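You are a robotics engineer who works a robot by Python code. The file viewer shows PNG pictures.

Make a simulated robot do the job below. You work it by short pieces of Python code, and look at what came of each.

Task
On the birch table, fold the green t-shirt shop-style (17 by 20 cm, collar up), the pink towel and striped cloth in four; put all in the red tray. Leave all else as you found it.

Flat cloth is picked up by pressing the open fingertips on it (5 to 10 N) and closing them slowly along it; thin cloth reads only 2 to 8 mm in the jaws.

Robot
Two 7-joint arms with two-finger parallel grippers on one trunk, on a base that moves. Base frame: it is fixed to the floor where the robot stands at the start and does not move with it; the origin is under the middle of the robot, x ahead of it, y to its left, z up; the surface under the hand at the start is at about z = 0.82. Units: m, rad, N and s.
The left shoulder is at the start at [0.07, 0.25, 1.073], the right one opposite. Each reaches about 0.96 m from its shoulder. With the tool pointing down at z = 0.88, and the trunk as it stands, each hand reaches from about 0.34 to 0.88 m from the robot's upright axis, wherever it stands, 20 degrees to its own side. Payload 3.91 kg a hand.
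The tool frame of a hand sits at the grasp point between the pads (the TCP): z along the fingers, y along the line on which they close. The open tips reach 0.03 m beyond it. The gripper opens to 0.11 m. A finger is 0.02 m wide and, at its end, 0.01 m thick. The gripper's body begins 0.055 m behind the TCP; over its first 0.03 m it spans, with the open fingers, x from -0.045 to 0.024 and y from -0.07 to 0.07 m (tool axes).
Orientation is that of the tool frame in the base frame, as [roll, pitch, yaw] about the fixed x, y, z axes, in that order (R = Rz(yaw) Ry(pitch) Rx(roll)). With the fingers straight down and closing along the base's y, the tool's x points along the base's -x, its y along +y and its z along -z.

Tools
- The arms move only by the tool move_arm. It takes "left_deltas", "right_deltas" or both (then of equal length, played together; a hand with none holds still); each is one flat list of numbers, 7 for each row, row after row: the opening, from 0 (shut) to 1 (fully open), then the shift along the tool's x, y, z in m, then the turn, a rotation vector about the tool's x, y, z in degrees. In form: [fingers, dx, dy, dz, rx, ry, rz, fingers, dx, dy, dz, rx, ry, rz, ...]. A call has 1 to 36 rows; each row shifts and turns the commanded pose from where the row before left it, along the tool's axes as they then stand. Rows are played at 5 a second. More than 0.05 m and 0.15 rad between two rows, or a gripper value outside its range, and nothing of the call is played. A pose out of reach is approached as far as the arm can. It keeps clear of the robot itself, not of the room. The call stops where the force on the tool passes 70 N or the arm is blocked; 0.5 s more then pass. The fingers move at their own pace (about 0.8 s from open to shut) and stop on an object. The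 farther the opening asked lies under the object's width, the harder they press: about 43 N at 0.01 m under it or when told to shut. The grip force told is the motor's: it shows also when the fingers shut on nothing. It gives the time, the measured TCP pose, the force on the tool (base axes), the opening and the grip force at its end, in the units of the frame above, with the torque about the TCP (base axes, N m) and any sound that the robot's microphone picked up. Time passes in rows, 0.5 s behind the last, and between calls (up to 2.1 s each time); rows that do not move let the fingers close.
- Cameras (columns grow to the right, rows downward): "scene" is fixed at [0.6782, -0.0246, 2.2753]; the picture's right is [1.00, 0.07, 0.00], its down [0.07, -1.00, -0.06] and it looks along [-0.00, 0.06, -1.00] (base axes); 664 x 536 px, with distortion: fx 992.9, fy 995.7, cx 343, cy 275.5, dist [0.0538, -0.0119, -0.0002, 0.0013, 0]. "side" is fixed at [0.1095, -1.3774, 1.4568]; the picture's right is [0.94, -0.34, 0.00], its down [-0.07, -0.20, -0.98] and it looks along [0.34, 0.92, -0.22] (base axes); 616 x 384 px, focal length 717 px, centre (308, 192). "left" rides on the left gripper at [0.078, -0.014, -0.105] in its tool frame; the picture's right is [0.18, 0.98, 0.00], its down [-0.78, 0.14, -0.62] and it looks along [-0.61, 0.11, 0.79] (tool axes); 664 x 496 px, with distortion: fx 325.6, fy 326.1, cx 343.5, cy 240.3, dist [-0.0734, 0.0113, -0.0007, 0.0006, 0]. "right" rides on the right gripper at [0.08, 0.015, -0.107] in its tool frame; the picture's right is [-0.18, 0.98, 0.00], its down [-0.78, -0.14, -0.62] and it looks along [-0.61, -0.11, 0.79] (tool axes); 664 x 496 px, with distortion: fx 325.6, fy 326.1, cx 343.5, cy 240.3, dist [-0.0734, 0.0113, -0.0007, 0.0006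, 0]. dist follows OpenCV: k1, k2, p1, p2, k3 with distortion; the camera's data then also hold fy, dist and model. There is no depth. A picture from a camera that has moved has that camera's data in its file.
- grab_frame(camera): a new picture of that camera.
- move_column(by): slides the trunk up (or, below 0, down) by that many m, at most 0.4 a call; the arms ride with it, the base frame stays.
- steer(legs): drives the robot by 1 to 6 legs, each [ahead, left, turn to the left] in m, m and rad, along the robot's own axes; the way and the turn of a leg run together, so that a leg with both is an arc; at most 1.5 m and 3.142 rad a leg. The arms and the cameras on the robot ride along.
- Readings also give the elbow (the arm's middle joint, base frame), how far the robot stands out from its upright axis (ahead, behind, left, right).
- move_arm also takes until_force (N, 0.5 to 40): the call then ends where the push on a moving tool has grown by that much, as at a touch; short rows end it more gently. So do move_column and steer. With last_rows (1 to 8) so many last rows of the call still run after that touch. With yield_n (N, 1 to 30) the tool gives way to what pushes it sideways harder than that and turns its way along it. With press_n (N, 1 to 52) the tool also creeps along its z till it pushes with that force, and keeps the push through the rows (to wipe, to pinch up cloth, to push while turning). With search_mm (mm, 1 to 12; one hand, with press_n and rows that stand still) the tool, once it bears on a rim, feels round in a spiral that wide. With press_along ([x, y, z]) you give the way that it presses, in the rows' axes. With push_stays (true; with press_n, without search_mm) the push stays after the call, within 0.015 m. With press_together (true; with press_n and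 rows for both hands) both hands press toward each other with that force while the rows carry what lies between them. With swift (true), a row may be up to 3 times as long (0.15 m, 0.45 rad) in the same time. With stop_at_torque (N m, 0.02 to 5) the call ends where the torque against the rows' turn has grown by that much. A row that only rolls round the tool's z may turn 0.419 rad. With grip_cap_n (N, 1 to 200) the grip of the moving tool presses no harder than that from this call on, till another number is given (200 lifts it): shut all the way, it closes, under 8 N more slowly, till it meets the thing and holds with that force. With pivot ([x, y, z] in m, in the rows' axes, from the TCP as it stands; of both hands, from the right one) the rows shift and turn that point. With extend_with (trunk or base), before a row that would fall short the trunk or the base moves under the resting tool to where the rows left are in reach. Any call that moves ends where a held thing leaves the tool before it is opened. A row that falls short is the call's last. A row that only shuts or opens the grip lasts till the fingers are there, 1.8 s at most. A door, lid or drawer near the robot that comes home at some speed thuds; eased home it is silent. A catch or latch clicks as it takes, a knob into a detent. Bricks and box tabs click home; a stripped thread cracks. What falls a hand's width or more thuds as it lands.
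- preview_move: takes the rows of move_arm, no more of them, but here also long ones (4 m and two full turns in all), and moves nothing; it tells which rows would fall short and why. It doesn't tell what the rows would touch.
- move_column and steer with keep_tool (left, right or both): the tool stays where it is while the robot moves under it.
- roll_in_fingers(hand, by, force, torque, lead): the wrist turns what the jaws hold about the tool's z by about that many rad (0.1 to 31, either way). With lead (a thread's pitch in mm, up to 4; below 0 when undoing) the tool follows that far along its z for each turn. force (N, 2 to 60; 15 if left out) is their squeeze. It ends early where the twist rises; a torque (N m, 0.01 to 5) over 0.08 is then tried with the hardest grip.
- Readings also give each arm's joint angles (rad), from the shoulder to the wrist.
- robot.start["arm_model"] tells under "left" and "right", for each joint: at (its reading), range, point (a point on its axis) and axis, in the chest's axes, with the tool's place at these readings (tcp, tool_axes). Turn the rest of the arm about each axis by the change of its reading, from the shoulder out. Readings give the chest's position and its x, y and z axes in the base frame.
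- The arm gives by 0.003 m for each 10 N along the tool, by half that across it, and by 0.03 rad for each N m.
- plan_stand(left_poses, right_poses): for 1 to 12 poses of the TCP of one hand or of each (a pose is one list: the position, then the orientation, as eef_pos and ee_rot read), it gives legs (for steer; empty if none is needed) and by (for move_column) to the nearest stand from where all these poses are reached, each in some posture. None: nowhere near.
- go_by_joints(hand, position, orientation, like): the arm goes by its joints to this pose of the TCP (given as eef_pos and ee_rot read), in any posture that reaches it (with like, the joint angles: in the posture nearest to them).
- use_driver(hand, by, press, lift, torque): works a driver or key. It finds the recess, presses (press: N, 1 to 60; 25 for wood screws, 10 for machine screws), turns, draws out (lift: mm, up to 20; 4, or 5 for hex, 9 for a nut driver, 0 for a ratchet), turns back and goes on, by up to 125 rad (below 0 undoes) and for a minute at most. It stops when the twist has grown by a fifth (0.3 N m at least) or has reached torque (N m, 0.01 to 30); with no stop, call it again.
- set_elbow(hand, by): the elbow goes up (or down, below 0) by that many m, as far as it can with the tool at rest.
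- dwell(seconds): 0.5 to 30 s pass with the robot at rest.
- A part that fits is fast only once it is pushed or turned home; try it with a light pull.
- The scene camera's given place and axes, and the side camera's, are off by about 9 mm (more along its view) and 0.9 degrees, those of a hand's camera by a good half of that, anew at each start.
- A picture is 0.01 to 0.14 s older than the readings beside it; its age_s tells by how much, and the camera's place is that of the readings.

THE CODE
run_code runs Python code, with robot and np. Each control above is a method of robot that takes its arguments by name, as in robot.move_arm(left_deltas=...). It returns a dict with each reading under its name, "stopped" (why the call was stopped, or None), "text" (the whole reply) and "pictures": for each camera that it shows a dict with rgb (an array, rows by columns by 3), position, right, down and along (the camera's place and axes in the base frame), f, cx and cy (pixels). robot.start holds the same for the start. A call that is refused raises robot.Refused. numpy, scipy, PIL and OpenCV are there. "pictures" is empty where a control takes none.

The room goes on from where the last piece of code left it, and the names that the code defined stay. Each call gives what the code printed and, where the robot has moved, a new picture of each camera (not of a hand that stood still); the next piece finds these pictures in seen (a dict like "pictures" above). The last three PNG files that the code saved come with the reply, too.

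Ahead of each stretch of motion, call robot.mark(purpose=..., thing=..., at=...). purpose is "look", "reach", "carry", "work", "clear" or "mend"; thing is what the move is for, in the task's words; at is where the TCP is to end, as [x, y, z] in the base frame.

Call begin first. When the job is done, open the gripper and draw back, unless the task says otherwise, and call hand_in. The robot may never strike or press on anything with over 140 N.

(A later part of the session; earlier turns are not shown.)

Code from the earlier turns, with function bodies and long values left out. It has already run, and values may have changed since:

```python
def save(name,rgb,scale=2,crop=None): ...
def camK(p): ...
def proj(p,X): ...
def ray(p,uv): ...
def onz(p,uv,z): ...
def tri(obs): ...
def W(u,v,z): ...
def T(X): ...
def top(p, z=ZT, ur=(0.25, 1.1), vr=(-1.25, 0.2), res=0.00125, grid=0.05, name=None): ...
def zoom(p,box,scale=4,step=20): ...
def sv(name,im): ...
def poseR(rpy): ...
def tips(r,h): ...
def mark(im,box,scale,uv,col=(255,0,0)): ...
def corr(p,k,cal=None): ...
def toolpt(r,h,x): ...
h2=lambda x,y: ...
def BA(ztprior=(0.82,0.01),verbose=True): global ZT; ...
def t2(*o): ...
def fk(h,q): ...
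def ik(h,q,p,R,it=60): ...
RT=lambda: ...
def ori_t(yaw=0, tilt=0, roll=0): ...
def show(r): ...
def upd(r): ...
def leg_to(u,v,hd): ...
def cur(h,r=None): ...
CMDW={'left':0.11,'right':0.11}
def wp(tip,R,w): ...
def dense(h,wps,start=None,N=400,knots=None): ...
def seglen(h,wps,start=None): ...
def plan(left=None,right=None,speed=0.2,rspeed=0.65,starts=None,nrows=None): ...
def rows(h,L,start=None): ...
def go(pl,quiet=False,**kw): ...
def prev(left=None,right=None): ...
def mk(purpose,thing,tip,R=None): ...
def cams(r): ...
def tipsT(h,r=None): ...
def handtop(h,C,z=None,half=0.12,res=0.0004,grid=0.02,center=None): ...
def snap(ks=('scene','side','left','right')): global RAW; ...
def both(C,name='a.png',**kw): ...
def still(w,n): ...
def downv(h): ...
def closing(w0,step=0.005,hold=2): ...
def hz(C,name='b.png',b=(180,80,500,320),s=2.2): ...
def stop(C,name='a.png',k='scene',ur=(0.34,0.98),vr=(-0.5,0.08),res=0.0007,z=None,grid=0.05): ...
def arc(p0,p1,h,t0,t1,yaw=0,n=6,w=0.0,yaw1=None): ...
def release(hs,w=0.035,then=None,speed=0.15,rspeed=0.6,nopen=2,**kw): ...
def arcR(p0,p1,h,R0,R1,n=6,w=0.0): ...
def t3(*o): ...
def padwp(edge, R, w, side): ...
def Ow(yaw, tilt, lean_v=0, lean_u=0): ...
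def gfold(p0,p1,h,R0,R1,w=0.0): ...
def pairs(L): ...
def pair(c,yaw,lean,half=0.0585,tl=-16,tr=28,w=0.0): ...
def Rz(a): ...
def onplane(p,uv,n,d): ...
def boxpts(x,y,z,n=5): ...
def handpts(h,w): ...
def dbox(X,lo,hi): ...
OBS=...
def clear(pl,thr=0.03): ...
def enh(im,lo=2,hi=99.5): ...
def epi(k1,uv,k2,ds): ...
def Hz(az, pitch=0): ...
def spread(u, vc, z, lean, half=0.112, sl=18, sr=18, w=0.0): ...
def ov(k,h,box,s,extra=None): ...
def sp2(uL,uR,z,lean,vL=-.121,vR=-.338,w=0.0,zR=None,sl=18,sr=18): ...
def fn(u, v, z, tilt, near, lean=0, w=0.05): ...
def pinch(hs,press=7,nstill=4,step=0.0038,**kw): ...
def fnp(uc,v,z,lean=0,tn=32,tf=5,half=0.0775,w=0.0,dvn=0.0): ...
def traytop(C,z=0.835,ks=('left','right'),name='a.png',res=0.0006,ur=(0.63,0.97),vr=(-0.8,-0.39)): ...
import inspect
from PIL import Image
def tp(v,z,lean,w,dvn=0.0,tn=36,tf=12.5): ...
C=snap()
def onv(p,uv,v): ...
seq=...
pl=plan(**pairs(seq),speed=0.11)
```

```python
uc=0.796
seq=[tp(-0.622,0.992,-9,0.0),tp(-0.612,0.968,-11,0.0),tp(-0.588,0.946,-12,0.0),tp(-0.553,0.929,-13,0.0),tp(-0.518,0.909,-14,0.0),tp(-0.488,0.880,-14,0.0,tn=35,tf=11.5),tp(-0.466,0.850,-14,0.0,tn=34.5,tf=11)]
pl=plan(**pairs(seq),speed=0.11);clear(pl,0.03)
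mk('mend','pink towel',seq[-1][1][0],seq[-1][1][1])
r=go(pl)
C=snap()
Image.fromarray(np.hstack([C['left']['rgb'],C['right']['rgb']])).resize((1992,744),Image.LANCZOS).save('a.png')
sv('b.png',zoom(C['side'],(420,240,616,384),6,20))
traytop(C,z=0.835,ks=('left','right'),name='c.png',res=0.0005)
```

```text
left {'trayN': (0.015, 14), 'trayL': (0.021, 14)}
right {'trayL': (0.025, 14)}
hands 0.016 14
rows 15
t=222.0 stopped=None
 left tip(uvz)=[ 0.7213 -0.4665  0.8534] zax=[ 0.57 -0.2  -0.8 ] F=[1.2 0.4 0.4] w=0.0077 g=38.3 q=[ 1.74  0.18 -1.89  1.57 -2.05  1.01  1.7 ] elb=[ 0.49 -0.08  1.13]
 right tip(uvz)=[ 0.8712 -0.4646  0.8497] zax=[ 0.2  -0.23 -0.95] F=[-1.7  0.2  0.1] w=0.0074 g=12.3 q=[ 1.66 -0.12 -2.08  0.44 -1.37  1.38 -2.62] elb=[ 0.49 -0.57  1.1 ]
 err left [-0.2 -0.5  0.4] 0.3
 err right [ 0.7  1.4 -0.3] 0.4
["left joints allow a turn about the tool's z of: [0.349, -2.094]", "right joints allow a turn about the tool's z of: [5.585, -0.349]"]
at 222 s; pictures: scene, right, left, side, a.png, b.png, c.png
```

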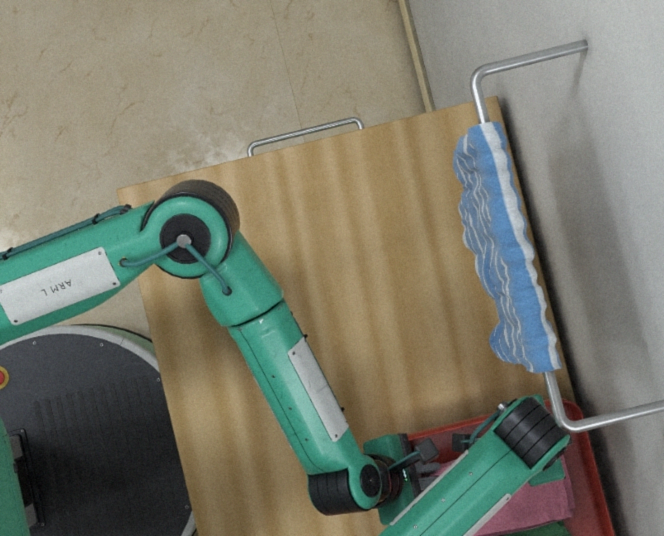

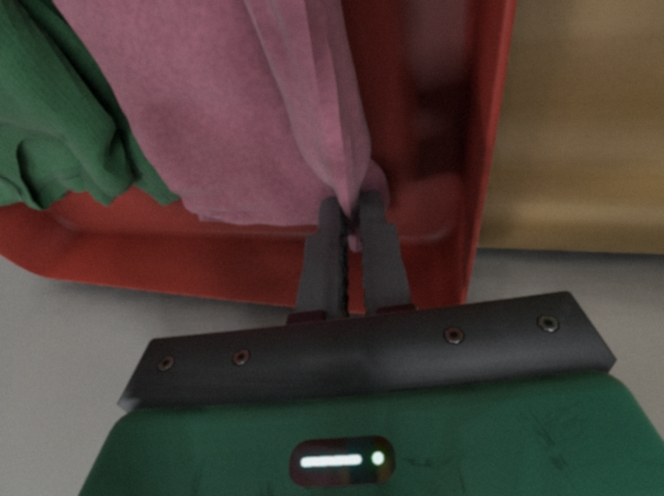

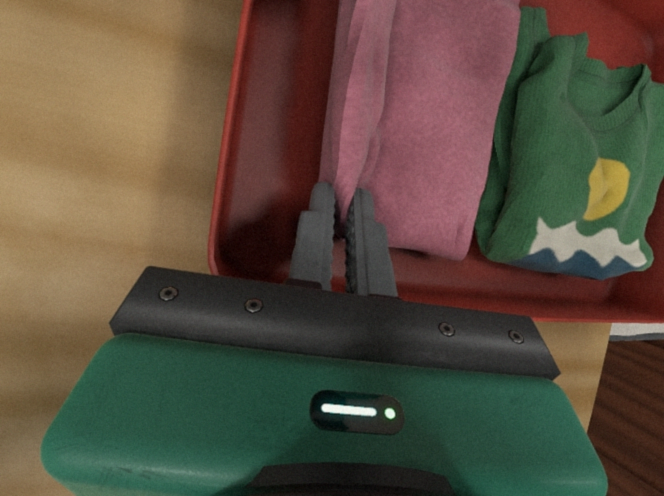

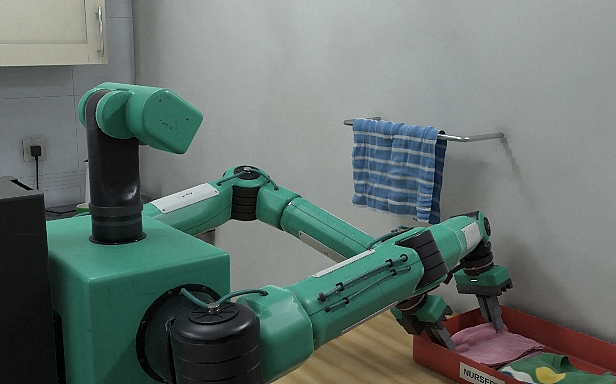

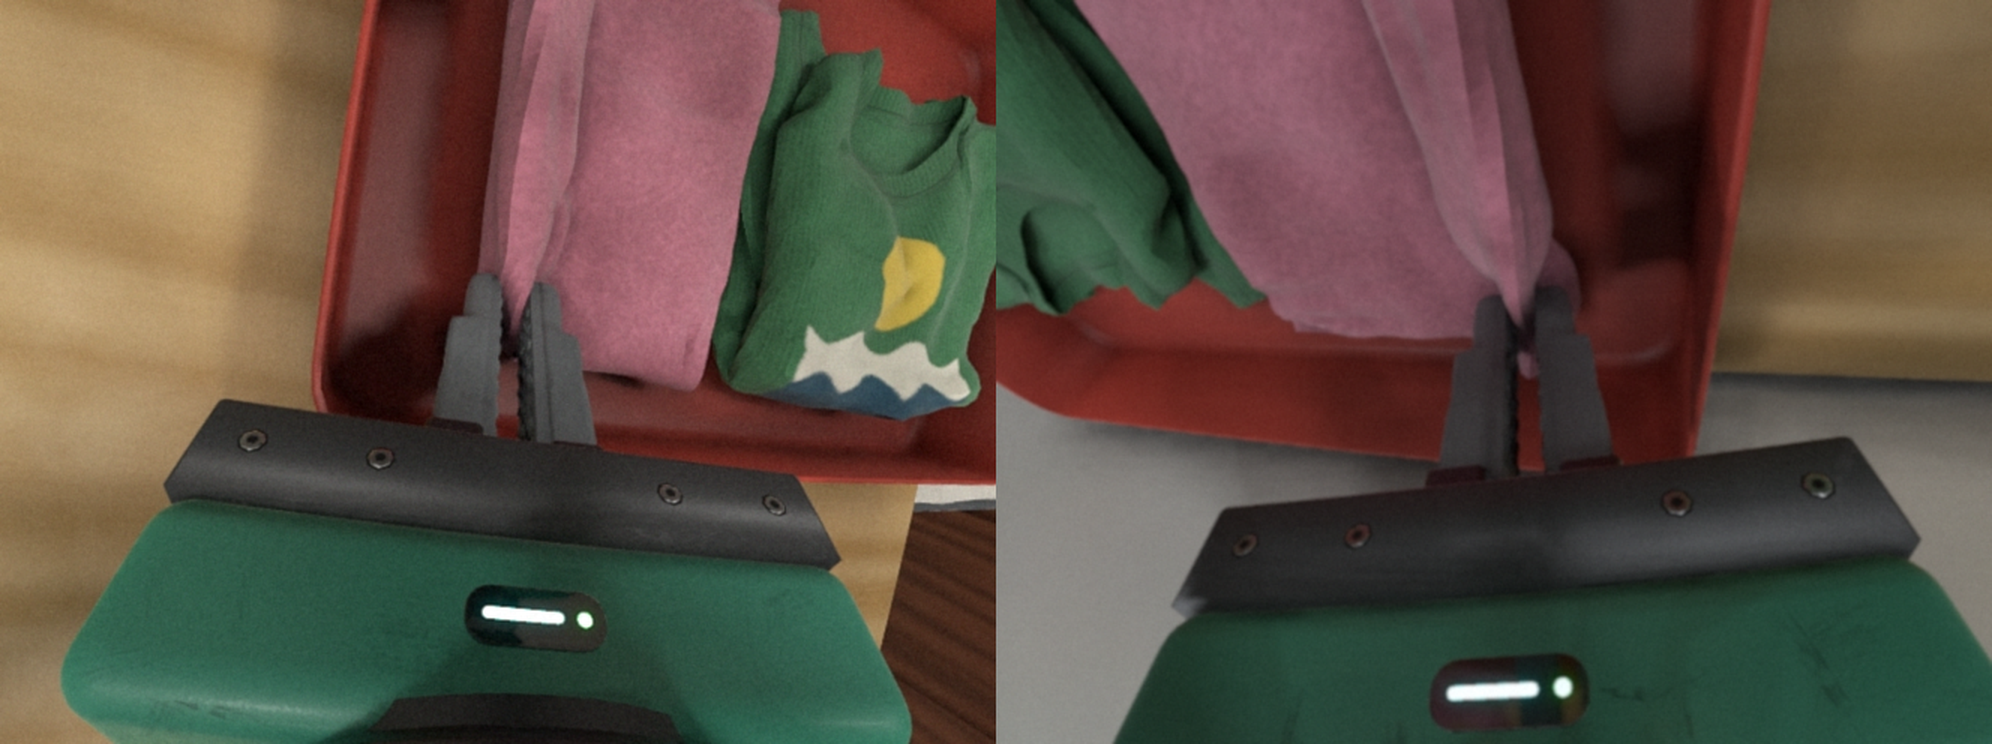

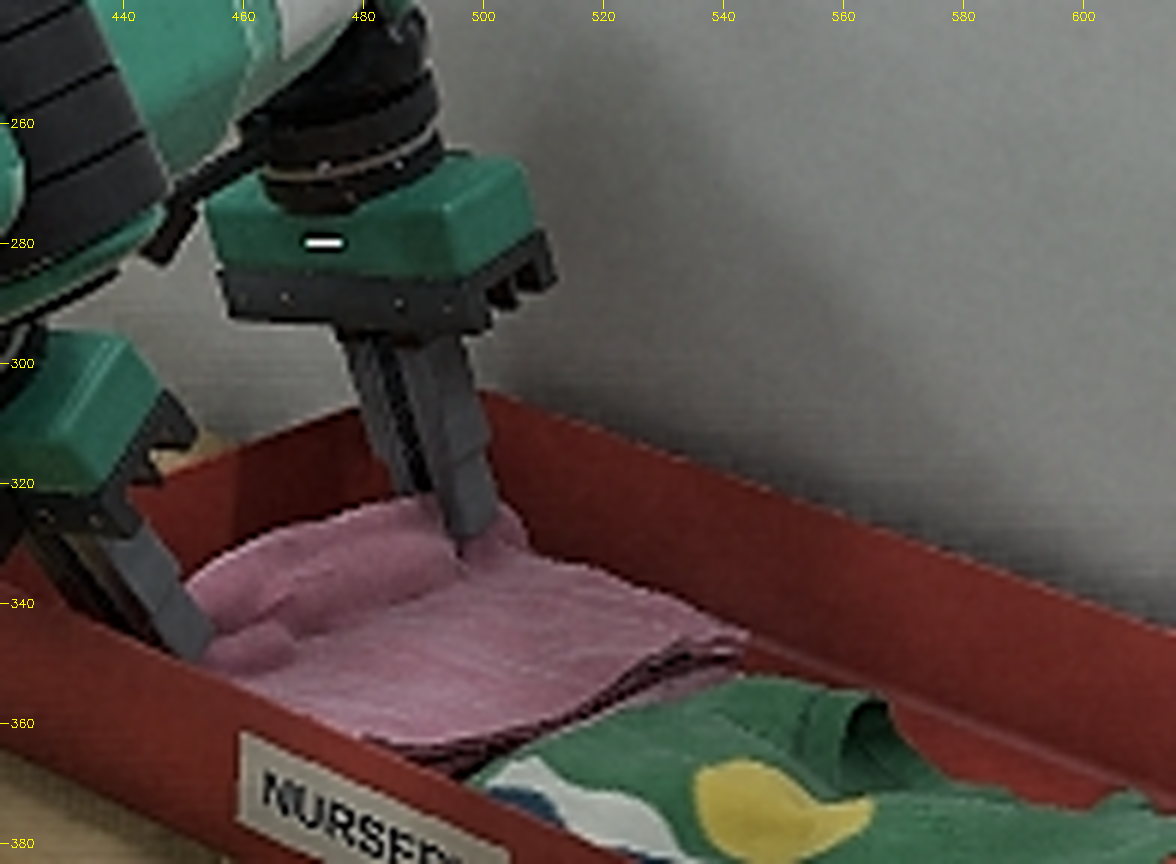

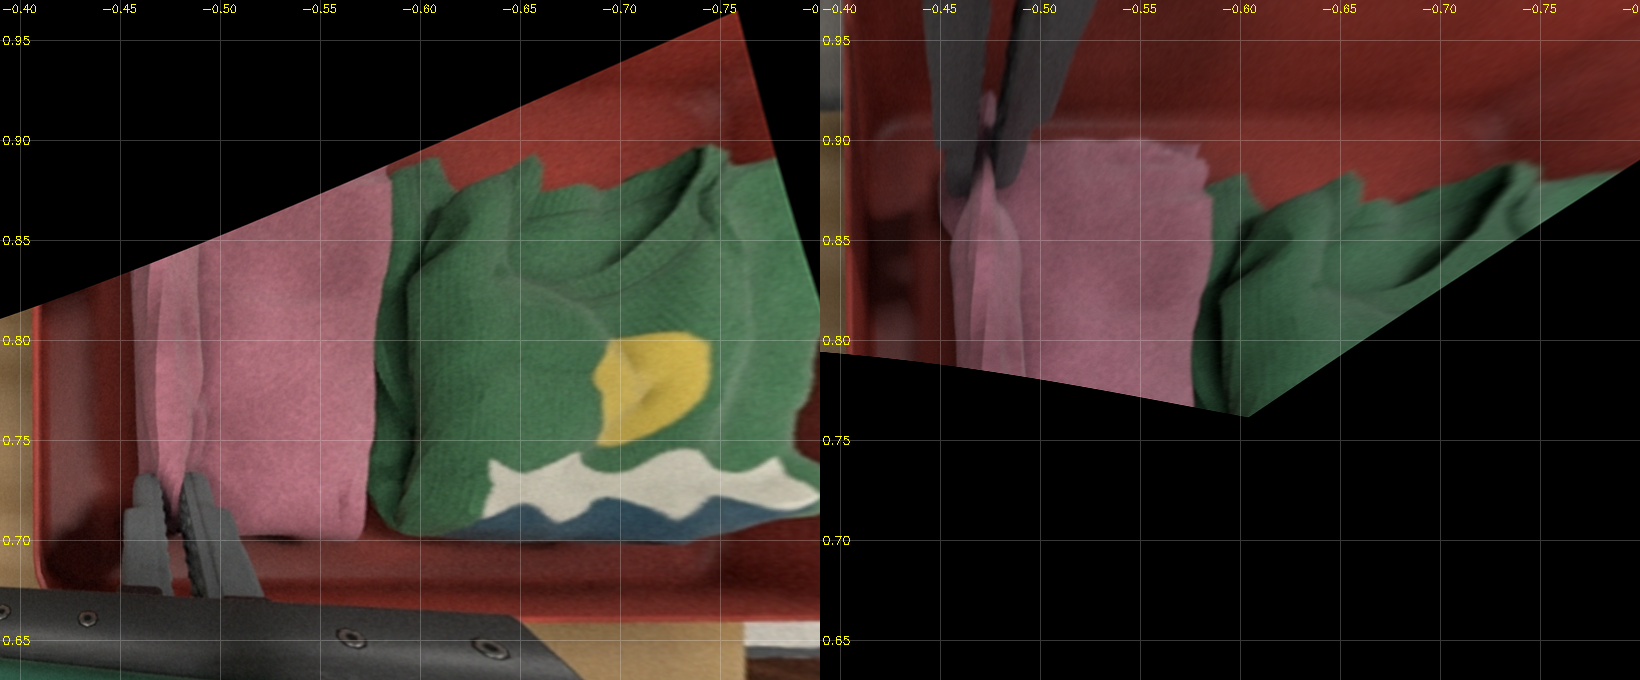

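```python
def rl(u,v,z,h,lean_u=12,splay=20,w=0.05):
    # closing along u, camera inward; splay>0: fingers point inward (wrist outward)
    return wp((u,v,z),Ow(90 if h=='left' else -90,-splay,0,lean_u),w)
print(np.round(rl(0,0,0,'left')[1],2),np.round(rl(0,0,0,'right')[1],2))
def tq(v,z,lean,w): return tp(v,z,lean,w,tn=34.5,tf=11)
rel=[tq(-0.459,0.848,-14,0.0),tq(-0.452,0.850,-12,0.02),tq(-0.445,0.866,-8,0.022),tq(-0.436,0.895,-5,0.026)]
mid=(wp((0.69,-0.31,0.965),Ow(140,-15,0,15),0.04),wp((0.80,-0.44,0.955),Ow(-30,0,8,12),0.04))
end=(rl(0.70,-0.10,1.015,'left',20,10),rl(0.715,-0.35,1.015,'right',14,22))
pl1=plan(**pairs(rel),speed=0.05,rspeed=0.4);clear(pl1,0.03)
st={h:pl1[h][-1][:2] for h in pl1}
sav=dict(CMDW);CMDW.update(left=0.026,right=0.026)
pl2=plan(**pairs([mid,end]),speed=0.25,rspeed=0.68,starts=st);CMDW.update(sav)
OBS['cloth']=((0.785,-0.335,1.04),(0.86,-0.055,1.262))
clear(pl2,0.06)
PL={h:pl1[h][:-1]+pl2[h] for h in pl1};print(len(pl1['left']),len(PL['left']))
r=prev(**PL)
# emulate trunk up by dz for the rail poses
dz=0.28
ex={h:PL[h][::3]+[PL[h][-1]] for h in PL}
for h,v,le,sp in(('left',-0.082,22,10),('right',-0.308,12,22)):
    ex[h]=ex[h]+[rl(0.82,v,1.30-dz,h,le,sp),rl(0.834,v,1.238-dz,h,le,sp),rl(0.80,v,1.34-dz,h,le,sp),rl(0.66,v,1.42-dz,h,10,sp)]
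r=prev(**ex)
```

```text
[[-0.07 -0.98  0.2 ]
 [-0.94  0.   -0.34]
 [ 0.33 -0.21 -0.92]] [[-0.07  0.98  0.2 ]
 [ 0.94  0.    0.34]
 [ 0.33  0.21 -0.92]]
left {'trayN': (0.014, 0), 'trayL': (0.001, 3)}
right {'trayL': (0.003, 2)}
hands 0.016 1
left {'trayN': (0.045, 1), 'trayL': (0.02, 0), 'cloth': (0.051, 14)}
right {'trayL': (0.019, 0), 'wall': (0.04, 0), 'rail': (0.038, 3), 'brR': (0.038, 3), 'cloth': (0.034, 0)}
hands 0.01 3
8 22
every row is in reach
every row is in reach
at 222 s; pictures: scene, side
```

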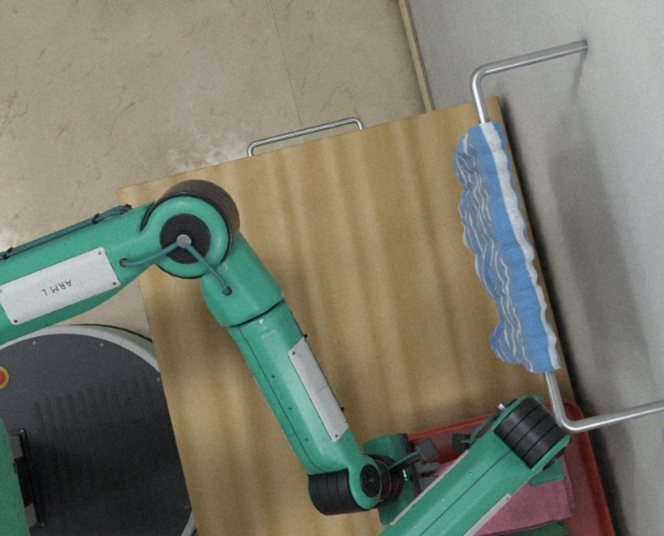

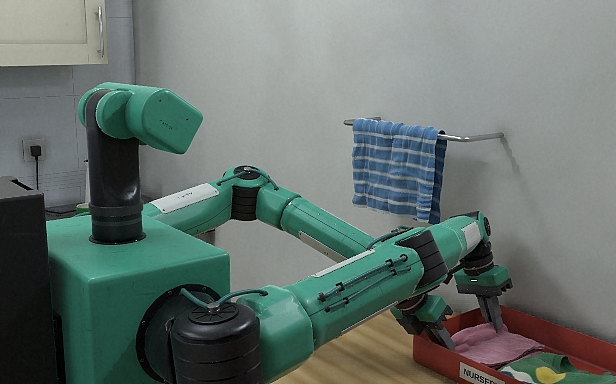

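```python
rel=[tq(-0.460,0.848,-13,0.0),tq(-0.455,0.850,-8,0.018),tq(-0.449,0.866,-3,0.02),tq(-0.443,0.895,0,0.022)]
pl1=plan(**pairs(rel),speed=0.05,rspeed=0.4);clear(pl1,0.03)
m0=(wp((0.695,-0.41,0.925),Ow(170,-30,0,0),0.03),wp((0.862,-0.45,0.915),Ow(-5,10,5,0),0.03))
mid=(wp((0.68,-0.28,0.97),Ow(135,-12,0,18),0.04),wp((0.79,-0.45,0.955),Ow(-35,-3,8,12),0.04))
end=(rl(0.70,-0.10,1.015,'left',20,10),rl(0.715,-0.35,1.015,'right',14,22))
st={h:pl1[h][-1][:2] for h in pl1}
sav=dict(CMDW);CMDW.update(left=0.022,right=0.022)
pl2=plan(**pairs([m0,mid,end]),speed=0.25,rspeed=0.68,starts=st);CMDW.update(sav)
clear(pl2,0.06)
PL={h:pl1[h]+pl2[h] for h in pl1};print(len(pl1['left']),len(PL['left']))
r=prev(**PL)
```

```text
left {'trayN': (0.014, 0), 'trayL': (0.008, 3)}
right {'trayL': (0.009, 3), 'cloth': (0.016, 0)}
hands 0.016 7
left {'trayN': (0.04, 0), 'trayL': (0.024, 0), 'cloth': (0.051, 14)}
right {'trayF': (0.058, 0), 'trayL': (0.025, 0), 'wall': (0.034, 0), 'rail': (0.053, 2), 'brR': (0.053, 2), 'cloth': (0.037, 14)}
hands 0.018 0
8 23
every row is in reach
at 222 s; pictures: scene, side
```

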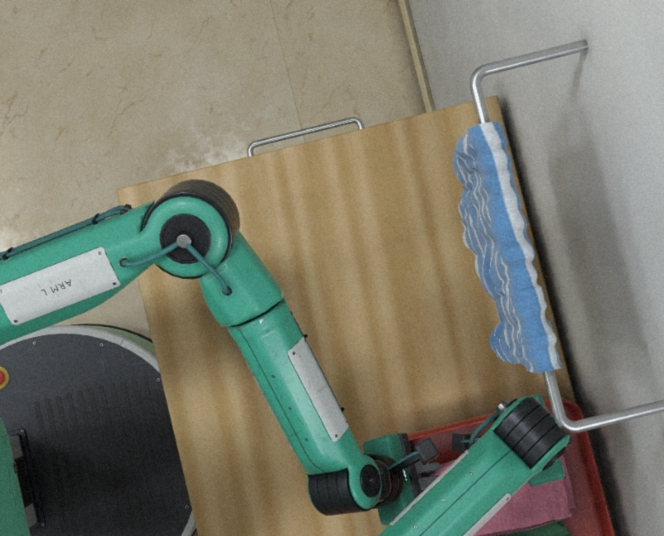

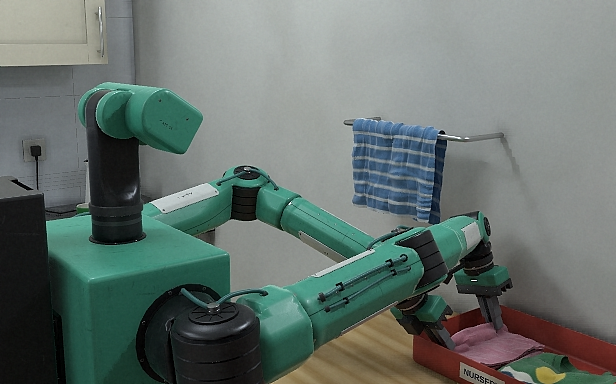

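```python
mk('clear','pink towel',rel[-1][1][0],rel[-1][1][1])
r=go(pl1)
C=snap()
Image.fromarray(np.hstack([C['left']['rgb'],C['right']['rgb']])).resize((1992,744),Image.LANCZOS).save('a.png')
sv('b.png',zoom(C['side'],(420,240,616,384),6,20))
traytop(C,z=0.838,ks=('left','right'),name='c.png',res=0.0005)
```

```text
rows 8
t=224.5 stopped=None
 left tip(uvz)=[ 0.721  -0.443   0.8973] zax=[ 0.57 -0.   -0.82] F=[ 0.1 -0.1 -0.1] w=0.0202 g=0.0 q=[ 1.86  0.13 -1.92  1.54 -1.9   1.2   1.53] elb=[ 0.48 -0.1   1.18]
 right tip(uvz)=[ 0.8701 -0.4434  0.895 ] zax=[ 0.19 -0.01 -0.98] F=[-0.3  0.4  0.2] w=0.0224 g=0.2 q=[ 1.73 -0.03 -1.94  0.53 -1.27  1.35 -2.62] elb=[ 0.49 -0.61  1.13]
 err left [-0.5 -0.  -0.7] 0.1
 err right [-0.4 -0.4 -0. ] 0.5
["left joints allow a turn about the tool's z of: [4.538, -1.571]", "right joints allow a turn about the tool's z of: [5.585, -0.349]"]
at 225 s; pictures: scene, right, left, side, a.png, b.png, c.png
```

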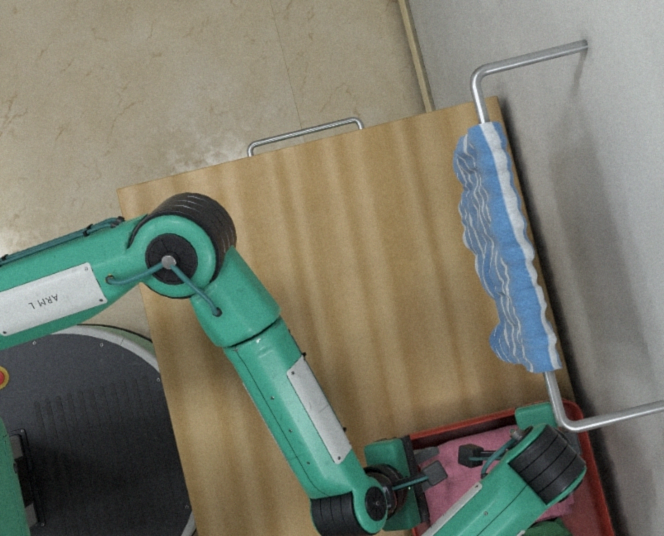

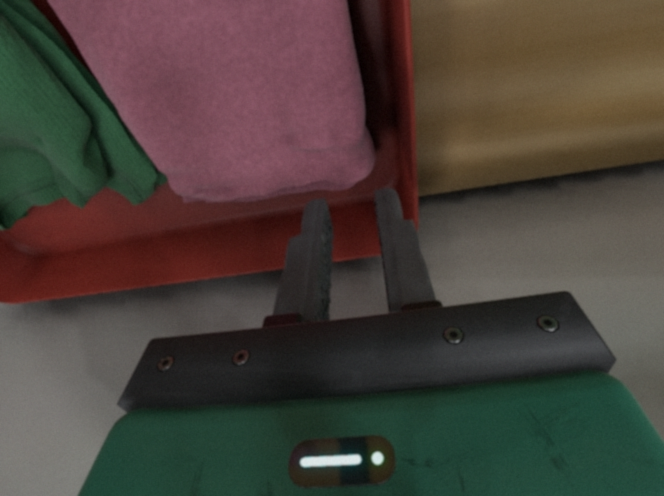

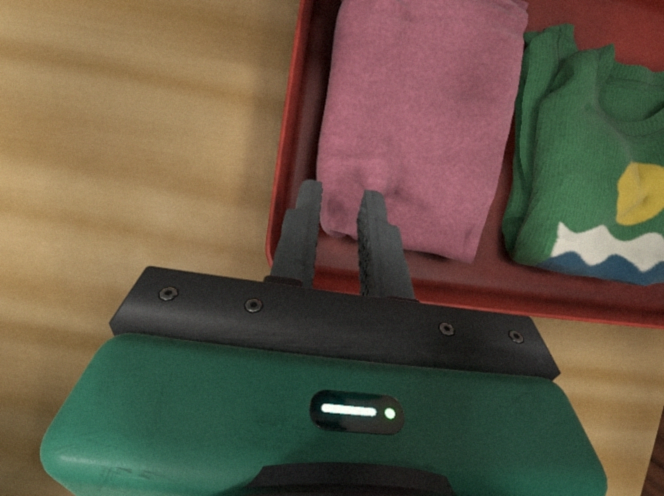

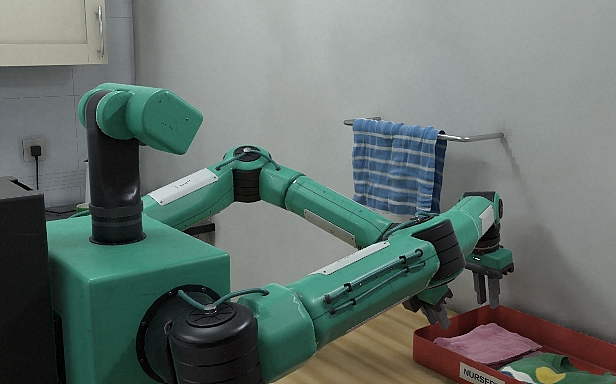

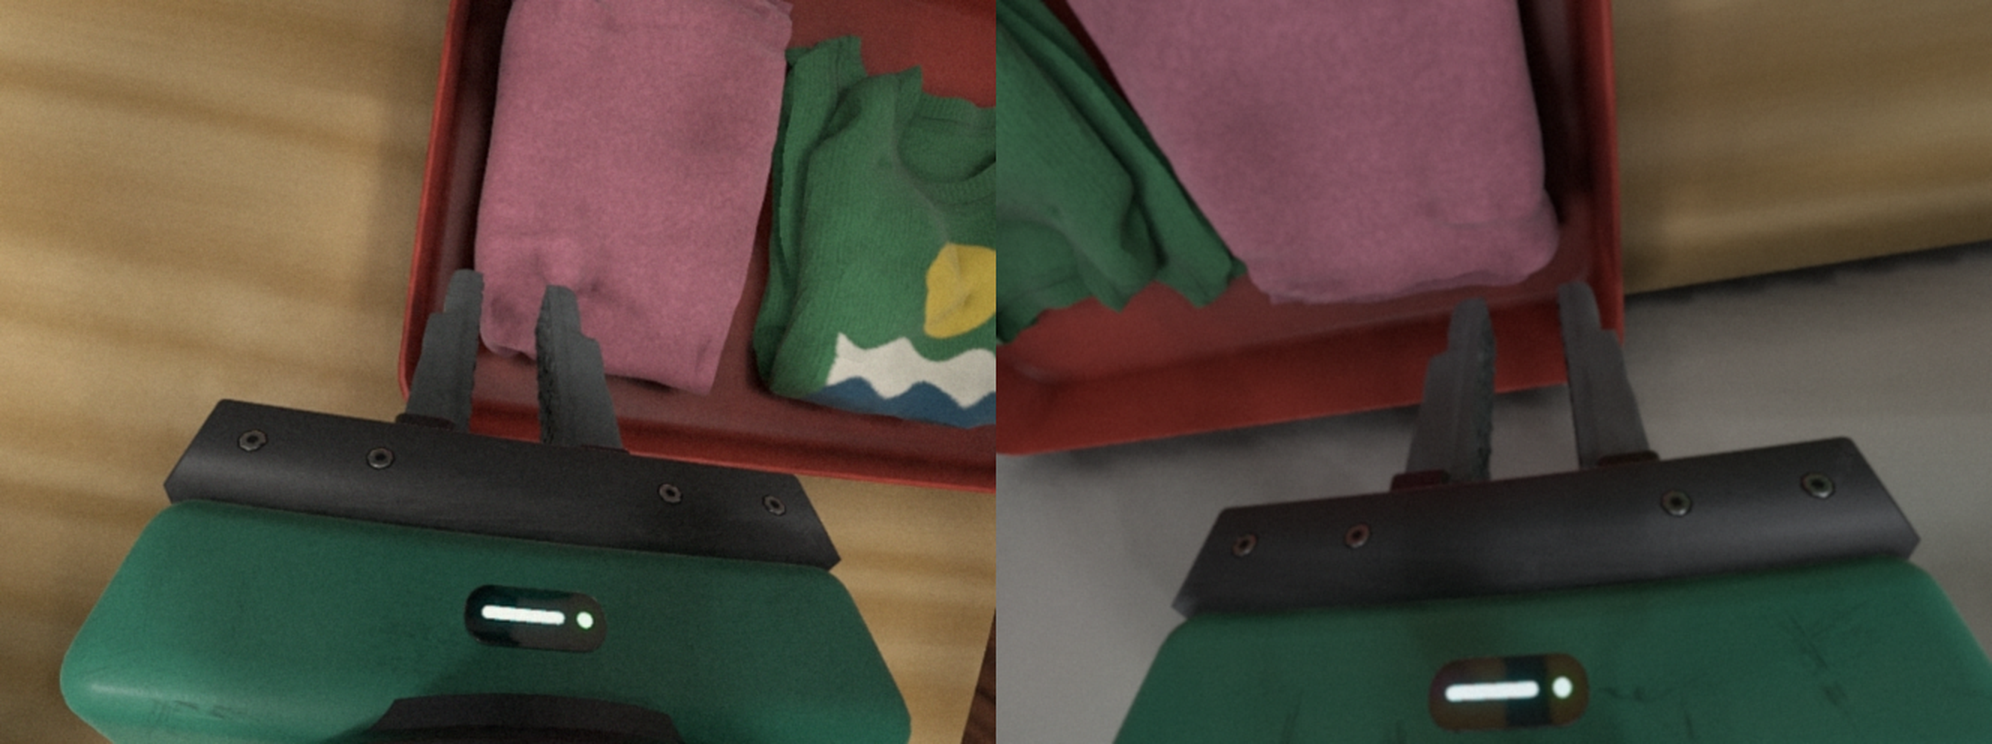

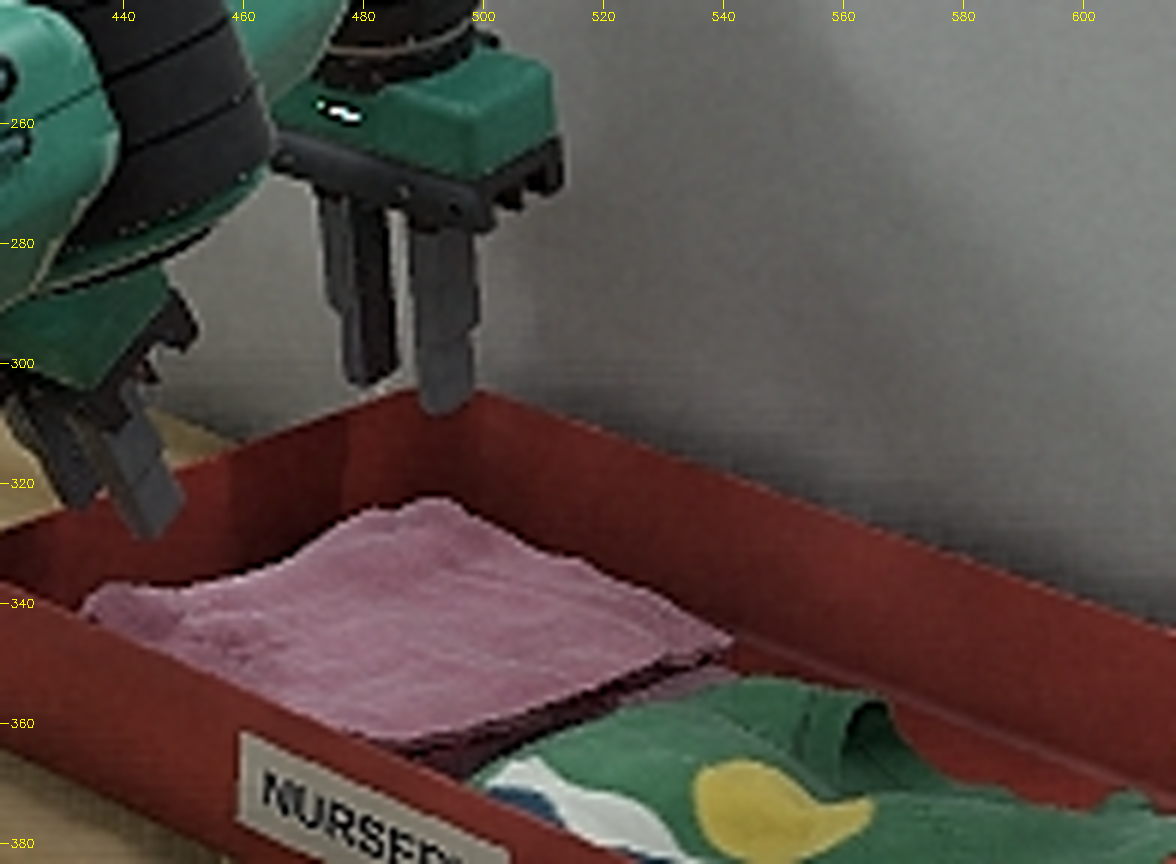

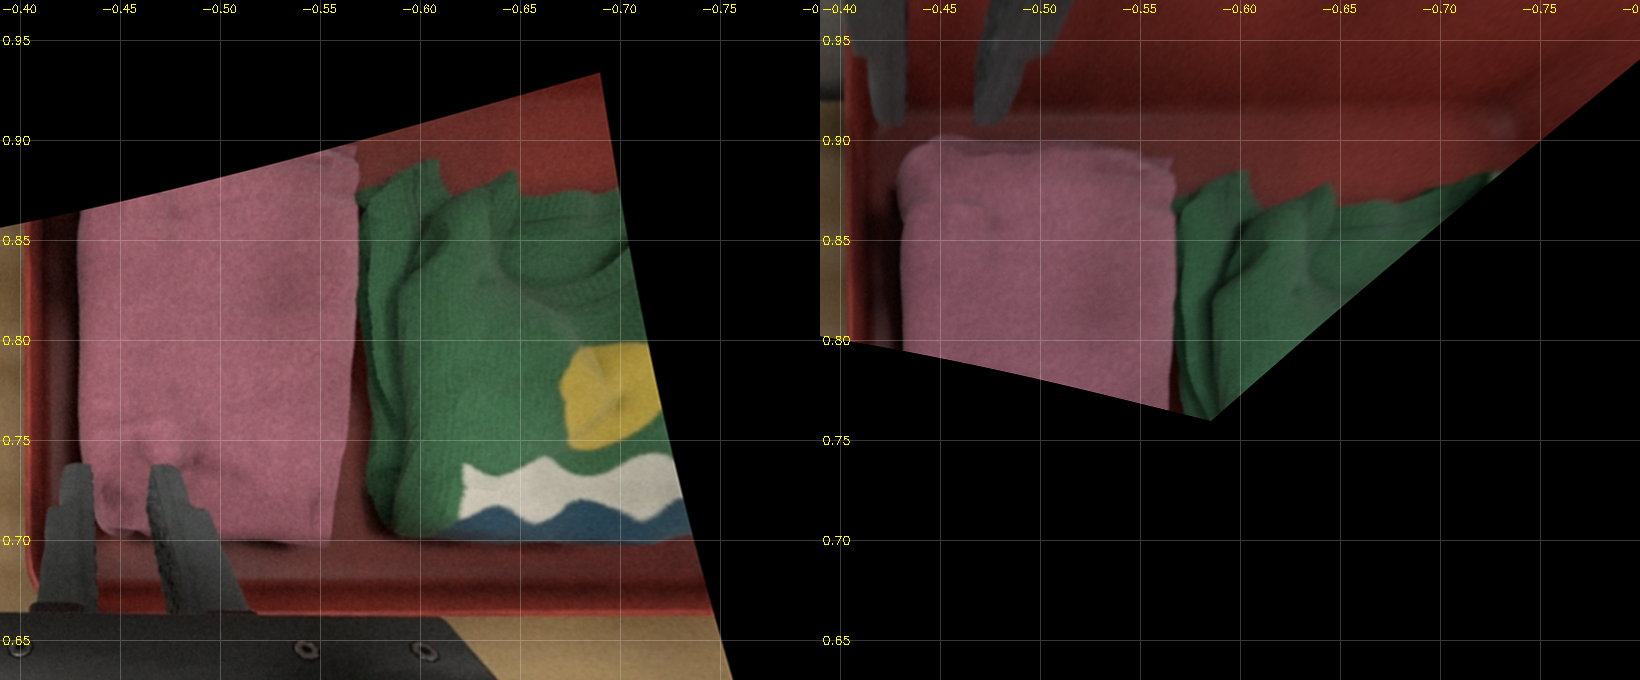

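```python
pl2=plan(**pairs([m0,mid,end]),speed=0.25,rspeed=0.68);clear(pl2,0.05)
mk('reach','striped cloth',(0.715,-0.35,1.295),end[1][1])
r=go(pl2)
# clearance while the trunk rises
up={h:[(cur(h)[0]+np.array([0,0,dz_]),cur(h)[1],0.05) for dz_ in np.linspace(0,0.28,15)] for h in('left','right')}
clear(up,0.08)
C=snap()
```

```text
left {'trayN': (0.04, 0), 'trayL': (0.024, 0)}
right {'trayL': (0.025, 0), 'wall': (0.035, 0), 'cloth': (0.037, 14)}
hands 0.018 0
rows 15
t=228.6 stopped=None
 left tip(uvz)=[ 0.6999 -0.1008  1.0164] zax=[ 0.34 -0.17 -0.93] F=[-0.2 -0.2 -0.3] w=0.0493 g=0.0 q=[ 2.03  0.92 -1.82  1.67 -1.4   1.28 -0.85] elb=[0.34 0.17 1.18]
 right tip(uvz)=[ 0.7147 -0.3504  1.015 ] zax=[ 0.22  0.38 -0.9 ] F=[-0.3  0.1  0.1] w=0.0493 g=0.1 q=[ 2.07  0.29 -1.96  1.4  -1.03  0.99 -0.65] elb=[ 0.44 -0.73  1.25]
 err left [-0.1 -0.8  1.4] 0.2
 err right [-0.3 -0.4  0. ] 0.4
["left joints allow a turn about the tool's z of: [2.094, -3.84]", "right joints allow a turn about the tool's z of: [4.014, -2.443]"]
left {'cloth': (0.052, 10)}
right {'rail': (0.07, 7), 'brR': (0.07, 7), 'cloth': (0.037, 10)}
hands 0.122 0
at 229 s; pictures: scene, right, left, side
```

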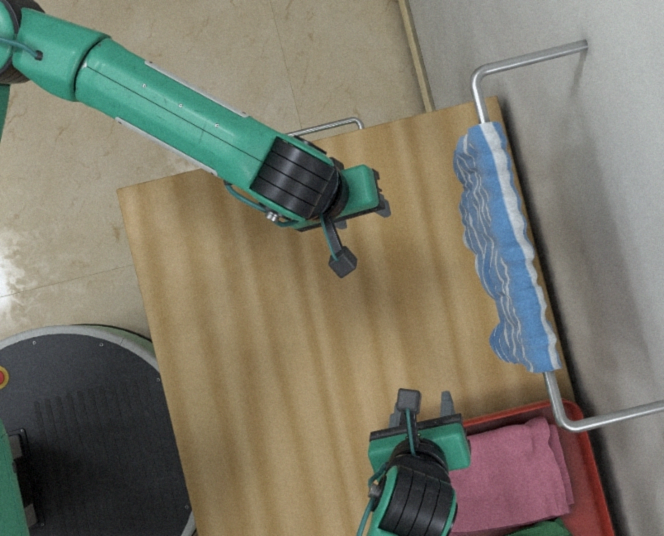

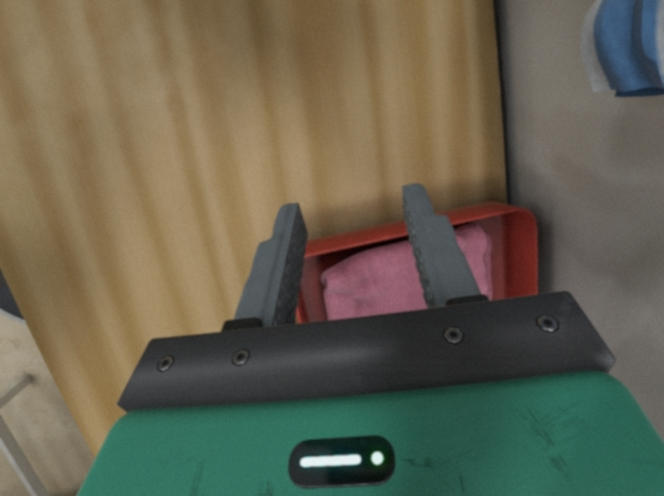

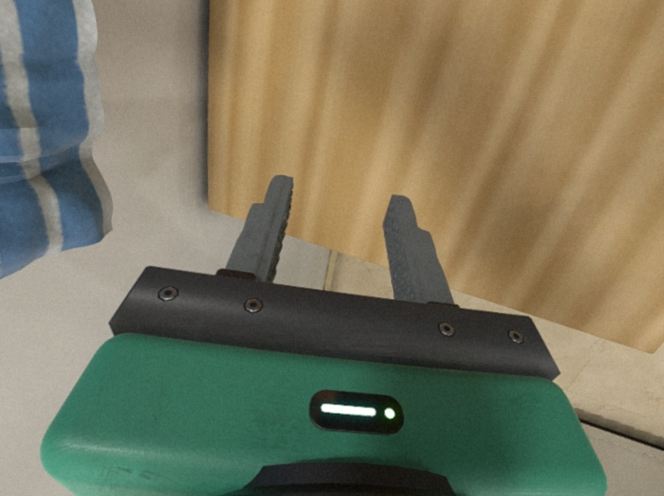

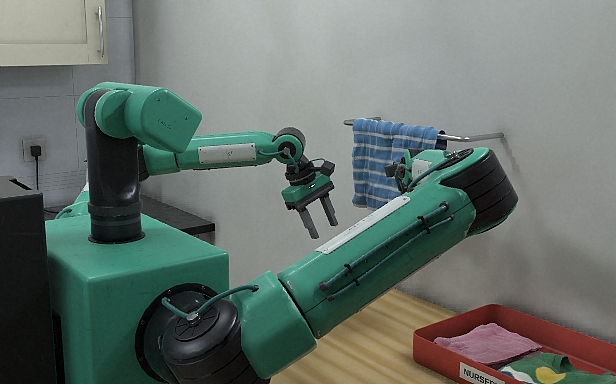

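```python
r=upd(robot.move_column(by=0.28));show(r)
seq=[(rl(0.78,-0.087,1.305,'left',20,10,0.052),rl(0.785,-0.32,1.305,'right',12,20,0.052)),(rl(0.820,-0.082,1.281,'left',20,10,0.052),rl(0.825,-0.308,1.281,'right',11,18,0.052))]
pl=plan(**pairs(seq),speed=0.15);clear(pl,0.04)
rr=prev(**pl)
if 'every row' in rr['text']:
    mk('reach','striped cloth',seq[-1][1][0],seq[-1][1][1])
    r=go(pl)
C=snap()
Image.fromarray(np.hstack([C['left']['rgb'],C['right']['rgb']])).resize((1992,744),Image.LANCZOS).save('a.png')
sv('b.png',zoom(C['side'],(320,60,520,230),5,20))
```

```text
t=232.6 stopped=None
 left tip(uvz)=[ 0.7001 -0.1     1.2955] zax=[ 0.34 -0.17 -0.93] F=[-0.2 -0.3 -0.4] w=0.0493 g=0.0 q=[ 2.03  0.92 -1.83  1.68 -1.4   1.28 -0.84] elb=[0.33 0.17 1.46]
 right tip(uvz)=[ 0.7156 -0.3504  1.2944] zax=[ 0.22  0.38 -0.9 ] F=[-0.3 -0.1  0.3] w=0.0493 g=0.2 q=[ 2.07  0.29 -1.96  1.4  -1.02  0.99 -0.66] elb=[ 0.44 -0.73  1.53]
left {'rail': (0.034, 5), 'cloth': (0.005, 5)}
right {'rail': (0.029, 5), 'cloth': (0.009, 5)}
hands 0.088 5
every row is in reach
rows 6
t=234.3 stopped=None
 left tip(uvz)=[ 0.8195 -0.0826  1.2819] zax=[ 0.34 -0.17 -0.92] F=[ 0.1  0.1 -0.5] w=0.0525 g=0.1 q=[ 1.91  0.7  -1.8   1.2  -1.34  1.26 -1.12] elb=[0.4  0.11 1.45]
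 right tip(uvz)=[ 0.825  -0.3088  1.2831] zax=[ 0.19  0.31 -0.93] F=[-0.4  0.   0.3] w=0.0525 g=0.1 q=[ 1.88 -0.06 -1.91  0.66 -0.97  1.26 -0.95] elb=[ 0.48 -0.59  1.47]
 err left [-0.5 -0.6  0.9] 0.2
 err right [ 0.  -0.8  2.1] 0.3
["left joints allow a turn about the tool's z of: [1.745, -4.363]", "right joints allow a turn about the tool's z of: [4.014, -2.094]"]
at 234 s; pictures: scene, right, left, side, a.png, b.png
```

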